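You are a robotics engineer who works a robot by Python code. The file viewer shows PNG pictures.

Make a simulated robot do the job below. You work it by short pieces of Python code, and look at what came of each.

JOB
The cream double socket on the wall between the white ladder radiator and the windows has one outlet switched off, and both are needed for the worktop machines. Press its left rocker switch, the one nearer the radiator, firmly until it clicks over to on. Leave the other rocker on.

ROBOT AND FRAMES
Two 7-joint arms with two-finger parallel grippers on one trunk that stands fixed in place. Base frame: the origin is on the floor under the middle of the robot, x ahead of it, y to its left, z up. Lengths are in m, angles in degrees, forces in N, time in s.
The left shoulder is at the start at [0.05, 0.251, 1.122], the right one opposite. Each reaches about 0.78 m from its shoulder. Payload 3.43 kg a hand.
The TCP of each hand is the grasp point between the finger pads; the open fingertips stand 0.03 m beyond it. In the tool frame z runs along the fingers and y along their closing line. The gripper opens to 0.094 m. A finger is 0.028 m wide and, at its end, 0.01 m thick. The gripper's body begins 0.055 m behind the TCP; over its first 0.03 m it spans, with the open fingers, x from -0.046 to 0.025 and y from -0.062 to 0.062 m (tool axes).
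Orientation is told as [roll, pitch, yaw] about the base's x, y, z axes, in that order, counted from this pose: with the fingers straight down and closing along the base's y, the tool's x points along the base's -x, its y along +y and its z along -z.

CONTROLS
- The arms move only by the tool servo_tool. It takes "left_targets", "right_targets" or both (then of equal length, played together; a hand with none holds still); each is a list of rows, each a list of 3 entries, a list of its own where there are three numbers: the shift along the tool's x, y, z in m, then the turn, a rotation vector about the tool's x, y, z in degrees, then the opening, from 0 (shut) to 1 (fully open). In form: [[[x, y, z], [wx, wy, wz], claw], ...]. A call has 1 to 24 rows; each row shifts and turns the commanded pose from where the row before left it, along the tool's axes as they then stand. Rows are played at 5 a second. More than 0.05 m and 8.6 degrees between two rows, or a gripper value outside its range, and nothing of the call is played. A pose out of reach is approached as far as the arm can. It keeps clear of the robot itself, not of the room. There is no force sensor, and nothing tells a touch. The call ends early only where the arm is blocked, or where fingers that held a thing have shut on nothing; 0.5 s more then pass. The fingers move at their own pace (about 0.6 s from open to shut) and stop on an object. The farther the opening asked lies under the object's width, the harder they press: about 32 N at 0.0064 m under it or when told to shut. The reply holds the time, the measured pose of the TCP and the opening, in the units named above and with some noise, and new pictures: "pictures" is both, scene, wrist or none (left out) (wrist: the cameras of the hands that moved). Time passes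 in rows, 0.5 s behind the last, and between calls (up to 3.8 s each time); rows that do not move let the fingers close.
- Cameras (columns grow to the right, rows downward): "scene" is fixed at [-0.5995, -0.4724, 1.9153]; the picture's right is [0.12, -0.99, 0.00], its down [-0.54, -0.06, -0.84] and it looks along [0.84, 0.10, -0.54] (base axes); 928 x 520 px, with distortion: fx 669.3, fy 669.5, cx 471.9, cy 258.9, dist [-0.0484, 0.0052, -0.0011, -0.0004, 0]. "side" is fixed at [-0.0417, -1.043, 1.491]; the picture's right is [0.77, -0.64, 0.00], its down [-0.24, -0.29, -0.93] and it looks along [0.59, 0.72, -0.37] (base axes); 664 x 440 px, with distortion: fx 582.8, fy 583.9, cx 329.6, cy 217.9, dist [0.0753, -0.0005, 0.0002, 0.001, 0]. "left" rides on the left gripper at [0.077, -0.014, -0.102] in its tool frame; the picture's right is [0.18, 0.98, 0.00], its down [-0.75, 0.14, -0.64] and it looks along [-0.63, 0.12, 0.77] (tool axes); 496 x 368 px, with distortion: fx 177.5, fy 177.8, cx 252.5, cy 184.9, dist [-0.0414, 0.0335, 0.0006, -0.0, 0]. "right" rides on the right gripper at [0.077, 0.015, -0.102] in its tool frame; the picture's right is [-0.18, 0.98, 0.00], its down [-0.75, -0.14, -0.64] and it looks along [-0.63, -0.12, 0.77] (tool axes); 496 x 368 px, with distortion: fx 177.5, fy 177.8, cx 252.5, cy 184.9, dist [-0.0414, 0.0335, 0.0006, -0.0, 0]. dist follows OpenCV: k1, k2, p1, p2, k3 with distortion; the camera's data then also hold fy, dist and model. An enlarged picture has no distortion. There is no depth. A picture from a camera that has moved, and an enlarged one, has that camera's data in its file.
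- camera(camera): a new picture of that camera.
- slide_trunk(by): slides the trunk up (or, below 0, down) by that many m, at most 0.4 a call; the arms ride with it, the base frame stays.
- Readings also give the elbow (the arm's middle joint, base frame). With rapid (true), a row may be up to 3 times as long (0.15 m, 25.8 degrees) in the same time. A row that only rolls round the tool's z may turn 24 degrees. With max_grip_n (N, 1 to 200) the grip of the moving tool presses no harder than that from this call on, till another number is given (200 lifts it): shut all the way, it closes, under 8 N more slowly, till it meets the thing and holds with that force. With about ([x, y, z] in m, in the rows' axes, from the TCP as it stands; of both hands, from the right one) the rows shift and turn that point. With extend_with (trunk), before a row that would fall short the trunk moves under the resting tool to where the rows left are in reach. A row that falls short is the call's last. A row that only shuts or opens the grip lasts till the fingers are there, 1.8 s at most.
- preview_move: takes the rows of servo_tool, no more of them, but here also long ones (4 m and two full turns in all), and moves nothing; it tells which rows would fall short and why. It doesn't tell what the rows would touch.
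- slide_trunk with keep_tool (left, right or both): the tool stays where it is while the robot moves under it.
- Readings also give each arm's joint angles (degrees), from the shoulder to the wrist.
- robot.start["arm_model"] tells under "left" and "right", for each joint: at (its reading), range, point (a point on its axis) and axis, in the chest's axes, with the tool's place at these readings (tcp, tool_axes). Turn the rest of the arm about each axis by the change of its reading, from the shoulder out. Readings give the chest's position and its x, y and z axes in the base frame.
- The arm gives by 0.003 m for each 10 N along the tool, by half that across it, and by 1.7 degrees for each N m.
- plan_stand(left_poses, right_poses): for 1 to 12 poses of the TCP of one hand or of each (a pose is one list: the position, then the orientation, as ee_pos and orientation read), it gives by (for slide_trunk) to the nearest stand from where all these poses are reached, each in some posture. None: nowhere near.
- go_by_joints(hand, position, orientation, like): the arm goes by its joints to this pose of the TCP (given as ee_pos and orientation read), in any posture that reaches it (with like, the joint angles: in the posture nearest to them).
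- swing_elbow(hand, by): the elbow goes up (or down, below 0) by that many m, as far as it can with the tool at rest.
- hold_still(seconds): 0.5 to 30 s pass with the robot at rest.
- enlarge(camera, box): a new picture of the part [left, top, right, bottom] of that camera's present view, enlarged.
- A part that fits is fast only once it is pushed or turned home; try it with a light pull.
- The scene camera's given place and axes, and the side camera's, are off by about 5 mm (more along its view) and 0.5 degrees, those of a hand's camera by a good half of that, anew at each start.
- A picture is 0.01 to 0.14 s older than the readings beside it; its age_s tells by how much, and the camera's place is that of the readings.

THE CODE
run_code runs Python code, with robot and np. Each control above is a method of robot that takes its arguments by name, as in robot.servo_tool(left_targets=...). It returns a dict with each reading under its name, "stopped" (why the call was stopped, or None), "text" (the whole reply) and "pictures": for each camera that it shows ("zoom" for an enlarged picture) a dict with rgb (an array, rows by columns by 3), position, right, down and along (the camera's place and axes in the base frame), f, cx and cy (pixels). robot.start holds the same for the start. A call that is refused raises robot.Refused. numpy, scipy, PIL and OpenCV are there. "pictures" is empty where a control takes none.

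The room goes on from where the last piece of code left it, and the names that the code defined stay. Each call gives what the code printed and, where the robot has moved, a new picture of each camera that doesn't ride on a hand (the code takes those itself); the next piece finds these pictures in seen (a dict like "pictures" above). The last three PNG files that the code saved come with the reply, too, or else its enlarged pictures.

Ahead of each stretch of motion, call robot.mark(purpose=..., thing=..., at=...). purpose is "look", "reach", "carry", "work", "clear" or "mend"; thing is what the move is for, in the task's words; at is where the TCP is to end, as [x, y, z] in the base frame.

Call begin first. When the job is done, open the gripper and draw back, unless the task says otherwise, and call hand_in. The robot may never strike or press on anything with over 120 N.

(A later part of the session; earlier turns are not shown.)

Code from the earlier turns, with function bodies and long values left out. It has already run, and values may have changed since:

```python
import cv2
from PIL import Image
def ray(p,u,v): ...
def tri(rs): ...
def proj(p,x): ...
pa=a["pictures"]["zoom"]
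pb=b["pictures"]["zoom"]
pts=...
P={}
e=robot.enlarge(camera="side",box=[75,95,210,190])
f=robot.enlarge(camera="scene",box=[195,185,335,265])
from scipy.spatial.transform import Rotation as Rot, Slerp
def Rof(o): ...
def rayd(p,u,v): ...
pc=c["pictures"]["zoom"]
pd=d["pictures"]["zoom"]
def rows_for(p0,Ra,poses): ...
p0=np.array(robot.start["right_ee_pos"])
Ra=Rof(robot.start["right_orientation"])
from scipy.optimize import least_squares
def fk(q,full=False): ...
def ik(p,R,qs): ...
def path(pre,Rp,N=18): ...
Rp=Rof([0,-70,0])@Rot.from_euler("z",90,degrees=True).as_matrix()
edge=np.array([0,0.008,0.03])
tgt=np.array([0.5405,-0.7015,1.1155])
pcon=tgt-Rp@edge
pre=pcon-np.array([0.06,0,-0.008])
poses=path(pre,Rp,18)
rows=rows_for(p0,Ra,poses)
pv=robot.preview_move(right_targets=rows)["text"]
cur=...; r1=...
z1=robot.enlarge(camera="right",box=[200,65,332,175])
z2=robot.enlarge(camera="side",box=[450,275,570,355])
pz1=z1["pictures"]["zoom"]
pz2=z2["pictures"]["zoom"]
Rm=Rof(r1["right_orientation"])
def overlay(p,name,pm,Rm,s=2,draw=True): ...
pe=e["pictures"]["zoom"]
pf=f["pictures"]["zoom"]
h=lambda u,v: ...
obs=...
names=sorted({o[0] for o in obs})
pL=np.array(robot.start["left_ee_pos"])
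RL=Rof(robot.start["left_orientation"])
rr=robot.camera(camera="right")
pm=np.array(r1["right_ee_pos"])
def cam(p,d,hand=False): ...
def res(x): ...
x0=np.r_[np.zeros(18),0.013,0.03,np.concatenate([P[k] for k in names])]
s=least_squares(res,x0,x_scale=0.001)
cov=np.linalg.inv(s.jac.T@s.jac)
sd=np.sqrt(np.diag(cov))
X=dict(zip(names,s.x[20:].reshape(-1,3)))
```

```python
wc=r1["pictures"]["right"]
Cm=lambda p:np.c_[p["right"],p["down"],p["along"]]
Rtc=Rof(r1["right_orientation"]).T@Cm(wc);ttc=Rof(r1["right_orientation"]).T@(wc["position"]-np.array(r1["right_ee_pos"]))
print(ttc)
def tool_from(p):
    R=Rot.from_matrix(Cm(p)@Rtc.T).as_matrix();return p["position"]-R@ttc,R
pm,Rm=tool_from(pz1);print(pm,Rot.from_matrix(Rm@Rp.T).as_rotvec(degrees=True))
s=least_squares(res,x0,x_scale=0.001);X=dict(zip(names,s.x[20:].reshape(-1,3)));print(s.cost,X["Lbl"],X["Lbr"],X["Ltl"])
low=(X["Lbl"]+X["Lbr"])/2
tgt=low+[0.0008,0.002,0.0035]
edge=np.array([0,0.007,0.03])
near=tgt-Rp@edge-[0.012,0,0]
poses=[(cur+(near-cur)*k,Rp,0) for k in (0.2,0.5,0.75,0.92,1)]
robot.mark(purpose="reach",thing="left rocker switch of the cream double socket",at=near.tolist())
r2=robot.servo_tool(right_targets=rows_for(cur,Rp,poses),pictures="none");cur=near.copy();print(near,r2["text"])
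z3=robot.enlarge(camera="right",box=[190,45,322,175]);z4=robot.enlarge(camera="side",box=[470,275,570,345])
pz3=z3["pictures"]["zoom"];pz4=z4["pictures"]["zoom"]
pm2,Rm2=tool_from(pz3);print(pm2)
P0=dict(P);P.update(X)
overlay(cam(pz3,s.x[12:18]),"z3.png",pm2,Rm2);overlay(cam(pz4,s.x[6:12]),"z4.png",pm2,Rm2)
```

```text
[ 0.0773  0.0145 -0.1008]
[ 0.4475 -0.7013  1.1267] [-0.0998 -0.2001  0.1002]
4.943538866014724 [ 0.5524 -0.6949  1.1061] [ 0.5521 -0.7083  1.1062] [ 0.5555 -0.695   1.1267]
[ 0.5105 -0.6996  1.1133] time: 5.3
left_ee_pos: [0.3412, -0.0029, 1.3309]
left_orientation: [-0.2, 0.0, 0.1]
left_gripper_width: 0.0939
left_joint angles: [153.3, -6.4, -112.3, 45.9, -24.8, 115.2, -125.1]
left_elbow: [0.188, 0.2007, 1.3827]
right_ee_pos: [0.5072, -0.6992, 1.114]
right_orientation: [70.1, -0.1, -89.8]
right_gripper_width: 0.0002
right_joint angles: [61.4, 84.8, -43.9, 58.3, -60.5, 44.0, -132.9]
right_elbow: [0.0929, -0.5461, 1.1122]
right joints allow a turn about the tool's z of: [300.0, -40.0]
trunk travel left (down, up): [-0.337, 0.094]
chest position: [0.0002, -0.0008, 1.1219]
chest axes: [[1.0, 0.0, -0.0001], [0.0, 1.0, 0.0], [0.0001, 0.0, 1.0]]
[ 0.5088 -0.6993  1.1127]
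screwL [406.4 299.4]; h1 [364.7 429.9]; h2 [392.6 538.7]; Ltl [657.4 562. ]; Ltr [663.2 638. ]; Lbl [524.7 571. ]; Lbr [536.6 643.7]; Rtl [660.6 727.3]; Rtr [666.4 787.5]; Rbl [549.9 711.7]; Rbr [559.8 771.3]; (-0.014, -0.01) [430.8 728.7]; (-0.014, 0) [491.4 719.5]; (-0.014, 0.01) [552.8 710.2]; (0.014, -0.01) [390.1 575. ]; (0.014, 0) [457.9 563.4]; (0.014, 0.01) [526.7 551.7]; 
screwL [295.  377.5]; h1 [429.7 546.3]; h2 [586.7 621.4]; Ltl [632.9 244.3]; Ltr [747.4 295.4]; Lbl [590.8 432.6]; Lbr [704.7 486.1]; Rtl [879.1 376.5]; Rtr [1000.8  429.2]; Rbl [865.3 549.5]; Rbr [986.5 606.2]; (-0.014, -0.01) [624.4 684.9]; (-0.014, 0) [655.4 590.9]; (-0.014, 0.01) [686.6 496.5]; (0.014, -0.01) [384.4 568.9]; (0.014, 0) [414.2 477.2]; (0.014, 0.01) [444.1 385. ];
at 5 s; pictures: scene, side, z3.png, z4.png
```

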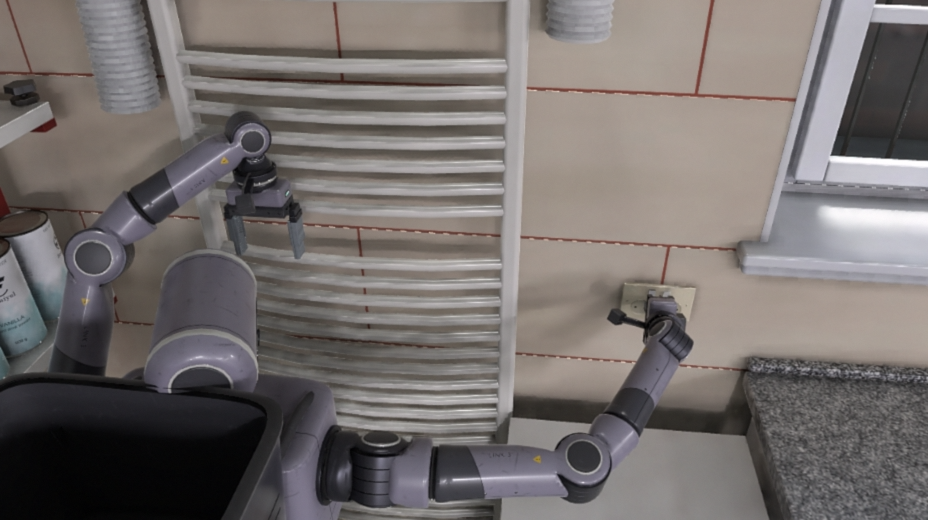

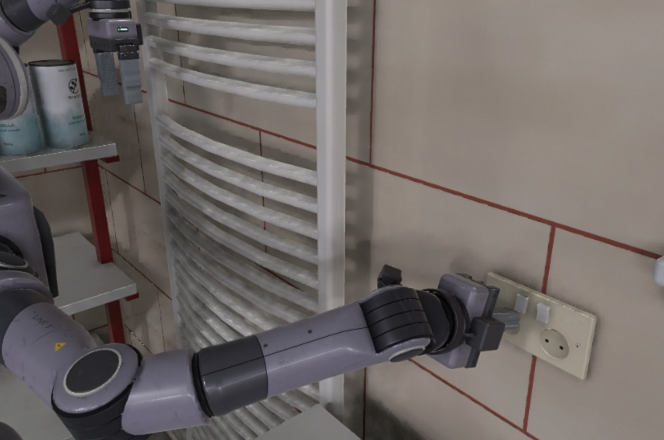

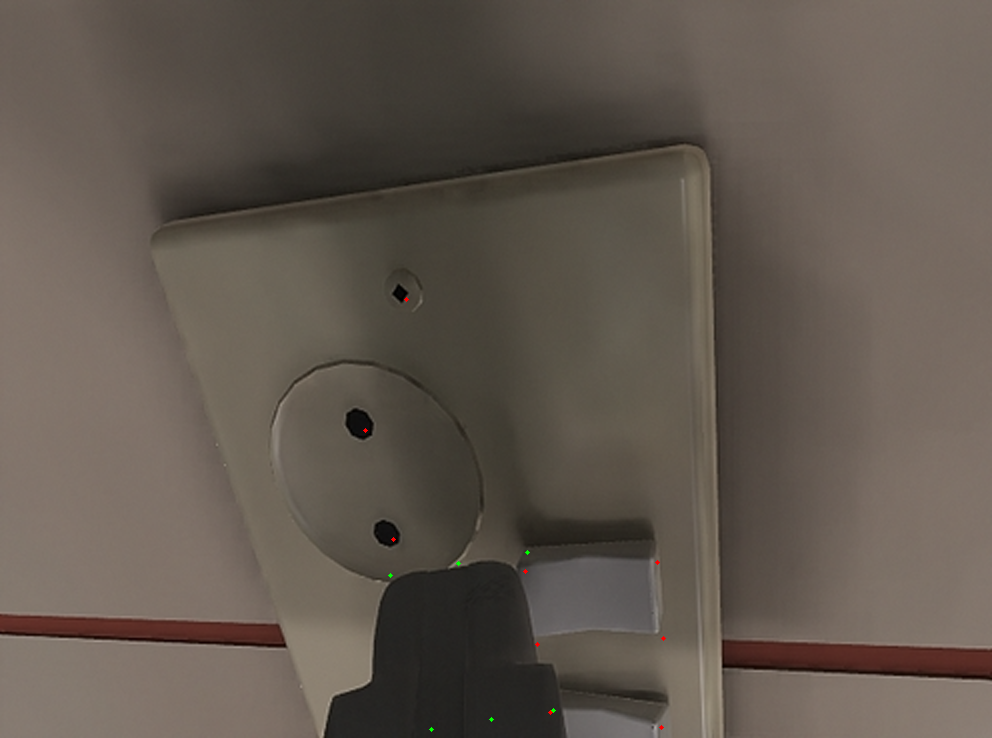

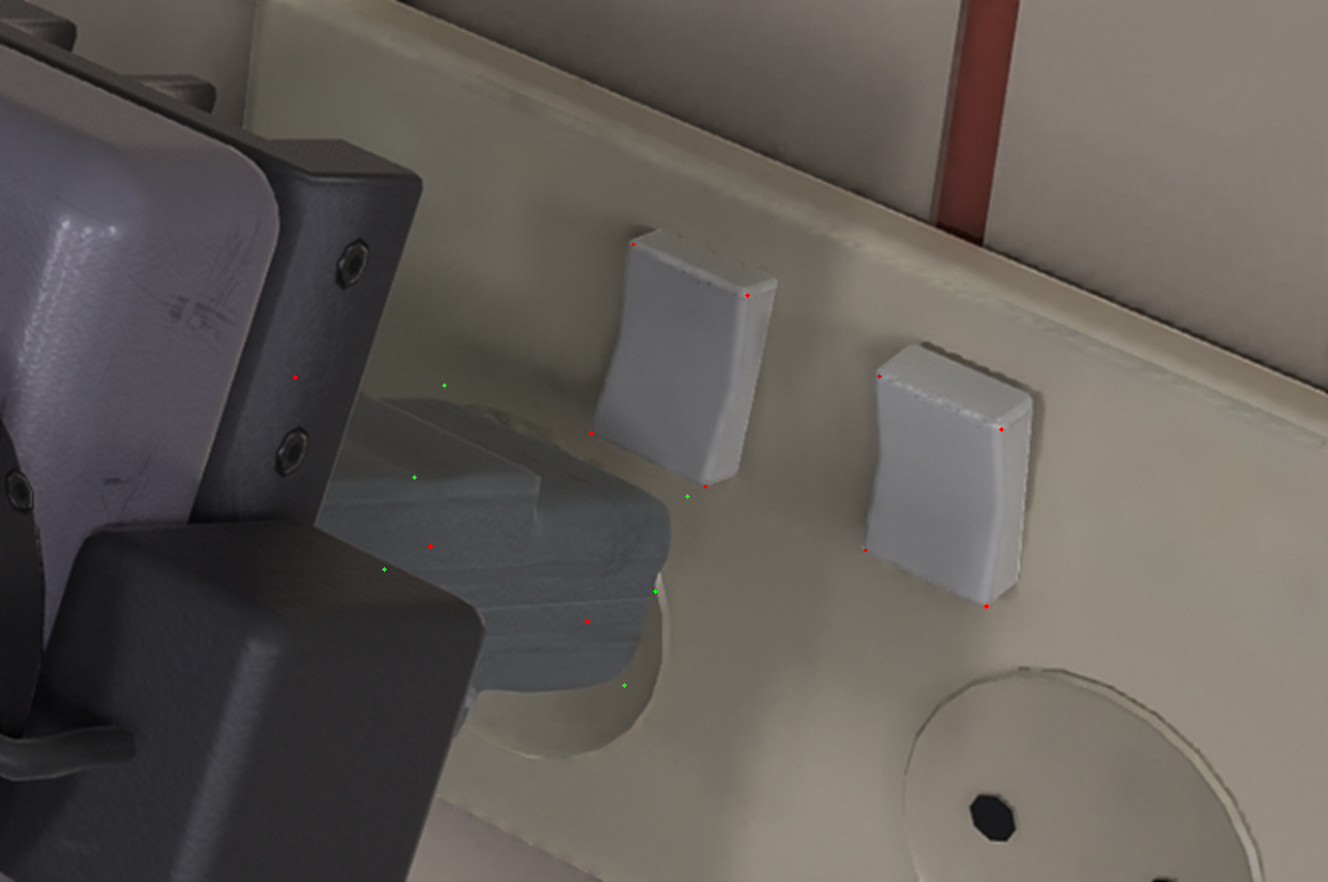

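```python
ttc=np.array([0.077,0.015,-0.102])
pm,Rm=tool_from(pz1);pm2,Rm2=tool_from(pz3)
for k,u in {"screwL":(400,293),"h1":(359,423),"h2":(386.5,532.5),"Ltl":(652,556),"Ltr":(658,633)}.items():
    obs.append((k,"hand",pz3,h(*u)))
s=least_squares(res,x0,x_scale=0.001);X=dict(zip(names,s.x[20:].reshape(-1,3)));P.update(X)
low=(X["Lbl"]+X["Lbr"])/2;print(s.cost,low,"edge now",pm2+Rm2@edge)
gap=low+[0.0008,0.002,0.0038]-(pm2+Rm2@edge);print("gap",gap)
assert abs(gap[1])<0.003 and abs(gap[2])<0.003 and 0.009<gap[0]<0.018
con=cur+gap;end=con+[0.0065,0,0]
poses=[(cur+gap*[0.35,0.6,0.6],Rp,0),(cur+gap*[0.7,1,1],Rp,0),(con,Rp,0),(con+[0.0025,0,0],Rp,0),(con+[0.0047,0,0],Rp,0),(end,Rp,0)]
robot.mark(purpose="work",thing="left rocker switch of the cream double socket",at=end.tolist())
r3=robot.servo_tool(right_targets=rows_for(cur,Rp,poses),pictures="none");cur=end.copy();print(end,r3["text"],r3["stopped"])
z5=robot.enlarge(camera="right",box=[225,115,315,180]);z6=robot.enlarge(camera="side",box=[490,280,570,335])
pz5=z5["pictures"]["zoom"];pz6=z6["pictures"]["zoom"]
pm3,Rm3=tool_from(pz5);print(pm3)
overlay(cam(pz5,s.x[12:18]),"z5.png",pm3,Rm3);overlay(cam(pz6,s.x[6:12]),"z6.png",pm3,Rm3)
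```

```text
15.827154592886622 [ 0.554  -0.7006  1.1043] edge now [ 0.5403 -0.6989  1.1082]
gap [ 0.0146  0.0003 -0.0001]
[ 0.5315 -0.6993  1.1132] time: 6.8
left_ee_pos: [0.3408, -0.0025, 1.3302]
left_orientation: [-0.2, -0.1, 0.1]
left_gripper_width: 0.0939
left_joint angles: [153.2, -6.4, -112.3, 45.8, -24.8, 115.3, -125.1]
left_elbow: [0.188, 0.2007, 1.3827]
right_ee_pos: [0.5239, -0.6992, 1.1141]
right_orientation: [69.4, -0.1, -89.7]
right_gripper_width: 0.0002
right_joint angles: [66.1, 79.6, -43.2, 53.1, -67.1, 47.3, -132.3]
right_elbow: [0.1177, -0.5409, 1.1073]
right joints allow a turn about the tool's z of: [300.0, -40.0]
trunk travel left (down, up): [-0.337, 0.094]
chest position: [-0.0011, -0.0002, 1.1212]
chest axes: [[1.0, 0.0, 0.0014], [0.0, 1.0, 0.0001], [-0.0014, -0.0001, 1.0]] None
[ 0.5253 -0.6993  1.113 ]
screwL [  54.8 -134.2]; h1 [-20.  131.5]; h2 [ 44.7 353.6]; Ltl [584.5 418.3]; Ltr [600.1 573.5]; Lbl [309.4 431.8]; Lbr [338.3 579.6]; Rtl [597.6 755.5]; Rtr [612.4 876.2]; Rbl [372.3 714.6]; Rbr [395.7 834.4]; (-0.014, -0.01) [209.4 656.9]; (-0.014, 0) [328.1 639.8]; (-0.014, 0.01) [448.6 622.4]; (0.014, -0.01) [129.5 353.1]; (0.014, 0) [262.  331.2]; (0.014, 0.01) [396.8 309. ]; 
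screwL [ 36.9 401.4]; h1 [208.2 616. ]; h2 [407.7 711.7]; Ltl [465.8 231.4]; Ltr [611.4 296.6]; Lbl [412.4 470.8]; Lbr [557.  538.8]; Rtl [778.7 399.8]; Rtr [933.6 466.9]; Rbl [761.4 619.7]; Rbr [915.6 691.8]; (-0.014, -0.01) [575.9 708.4]; (-0.014, 0) [615.5 590.3]; (-0.014, 0.01) [655.3 471.6]; (0.014, -0.01) [271.4 565.1]; (0.014, 0) [309.4 449.7]; (0.014, 0.01) [347.6 334. ];
at 7 s; pictures: scene, side, z5.png, z6.png
```

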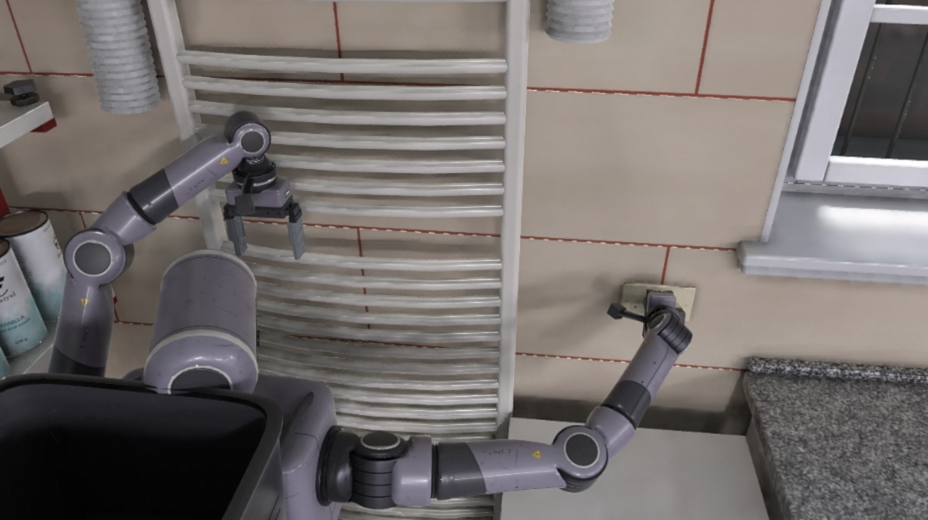

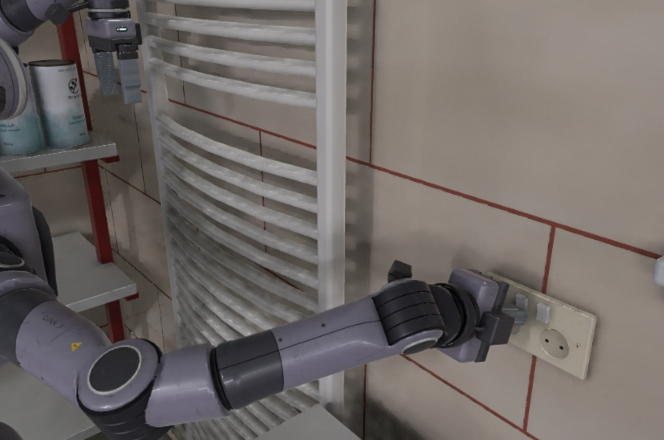

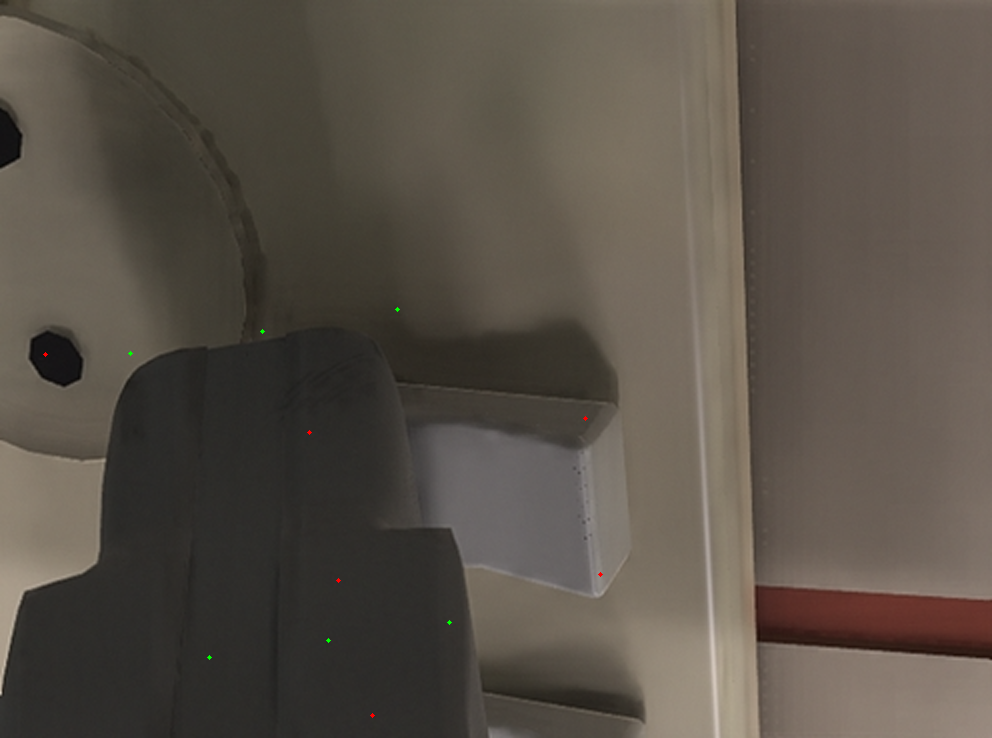

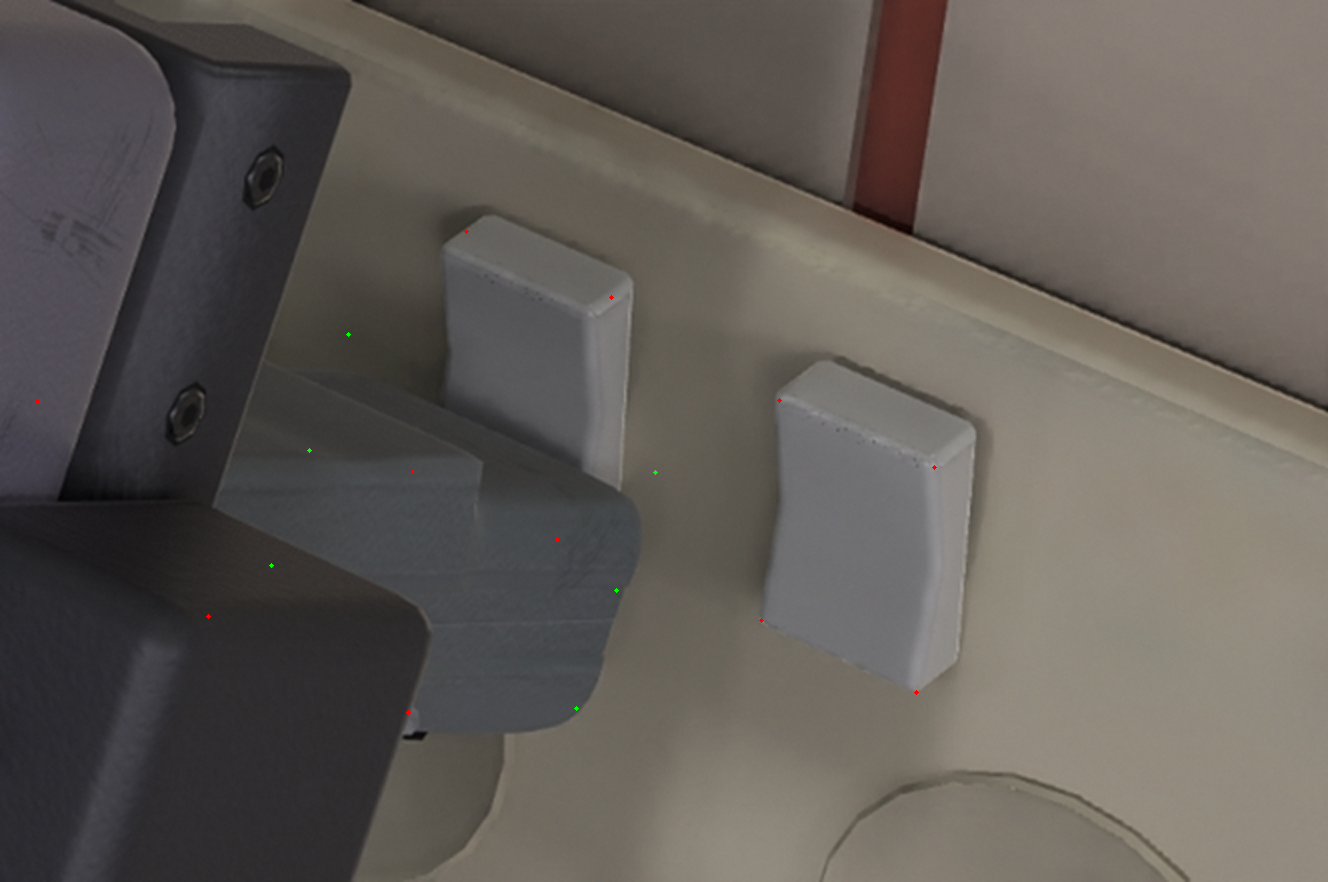

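```python
back=np.array([-0.12,0,0.015])
poses=[(cur+back*[k,k,k*k],Rp,gq) for k,gq in ((0.06,0),(0.2,0),(0.42,0.2),(0.66,0.55),(0.87,0.9),(1,1))]
rows=rows_for(cur,Rp,poses)
pv=robot.preview_move(right_targets=rows)["text"];print(pv)
if "every row is in reach" in pv:
    robot.mark(purpose="clear",thing="left rocker switch of the cream double socket",at=(cur+back).tolist())
    r4=robot.servo_tool(right_targets=rows,pictures="none");cur=cur+back;print(r4["text"])
    for n,(cn,bx) in {"k1":("scene",[640,284,680,308]),"k2":("side",[505,288,561,328])}.items():
        Image.fromarray(robot.enlarge(camera=cn,box=bx)["pictures"]["zoom"]["rgb"]).save(n+".png")
```

```text
every row is in reach
time: 8.7
left_ee_pos: [0.341, -0.0027, 1.3302]
left_orientation: [-0.2, 0.0, 0.1]
left_gripper_width: 0.0939
left_joint angles: [153.2, -6.4, -112.3, 45.9, -24.8, 115.2, -125.1]
left_elbow: [0.188, 0.2007, 1.3827]
right_ee_pos: [0.4088, -0.6999, 1.1299]
right_orientation: [70.1, -0.1, -90.1]
right_gripper_width: 0.0937
right_joint angles: [59.0, 107.8, -57.9, 75.2, -32.9, 38.0, -143.1]
right_elbow: [-0.0111, -0.5439, 1.1694]
right joints allow a turn about the tool's z of: [360.0, -30.0]
trunk travel left (down, up): [-0.337, 0.094]
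chest position: [-0.0005, -0.0004, 1.121]
chest axes: [[1.0, -0.0001, 0.0], [0.0001, 1.0, 0.0], [0.0, 0.0, 1.0]]
at 9 s; pictures: scene, side, k1.png, k2.png
```

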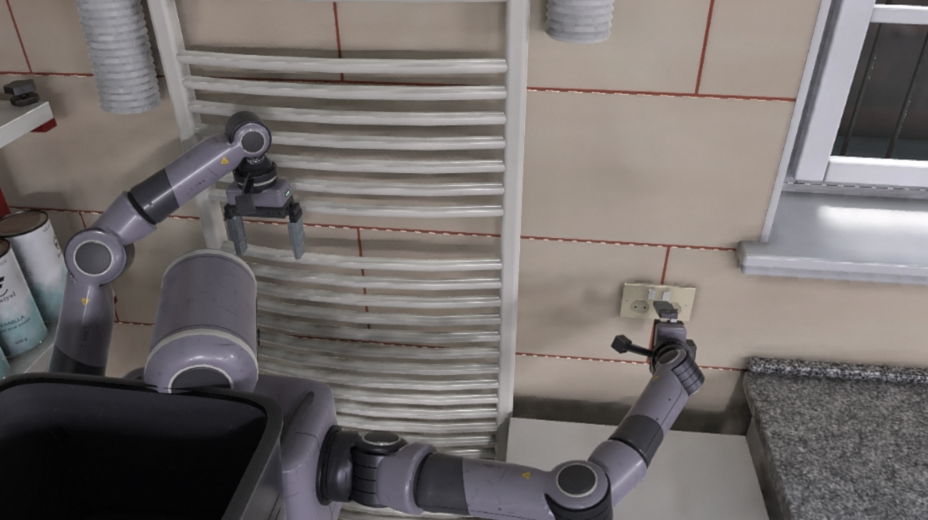

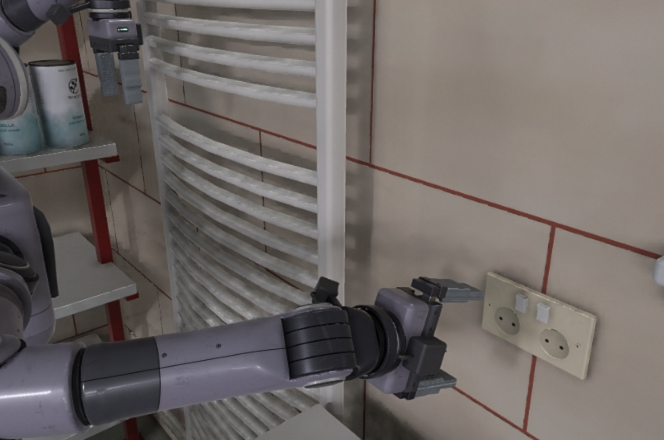

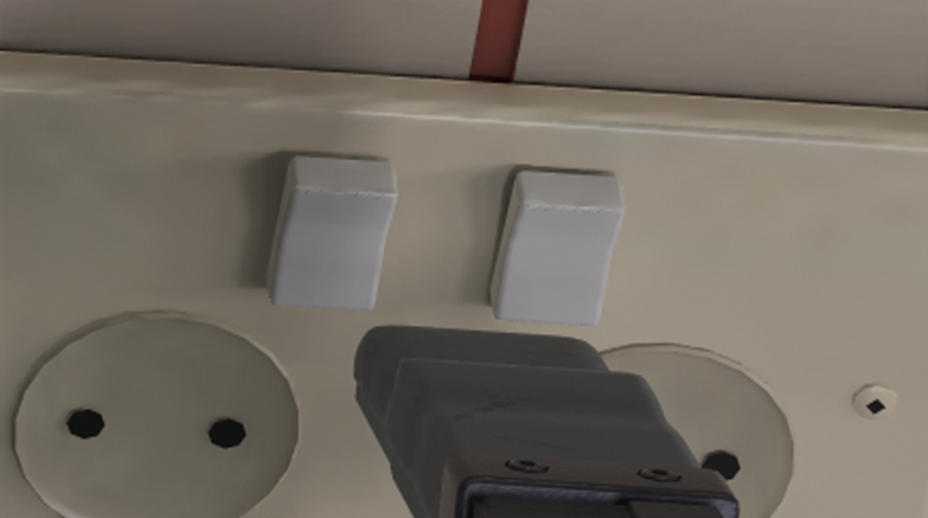

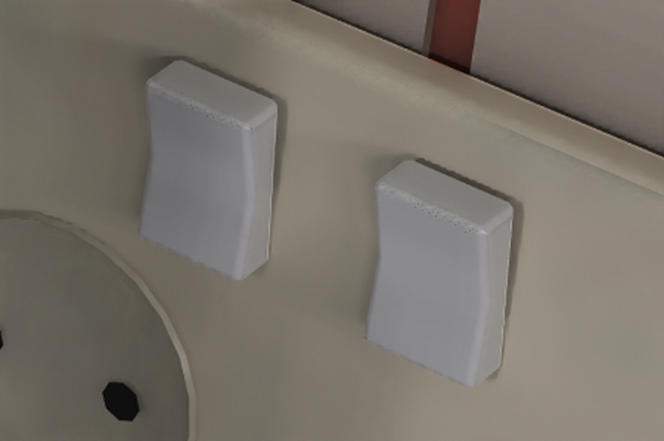

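Request:
hand_in()

```text
Handed in.
```

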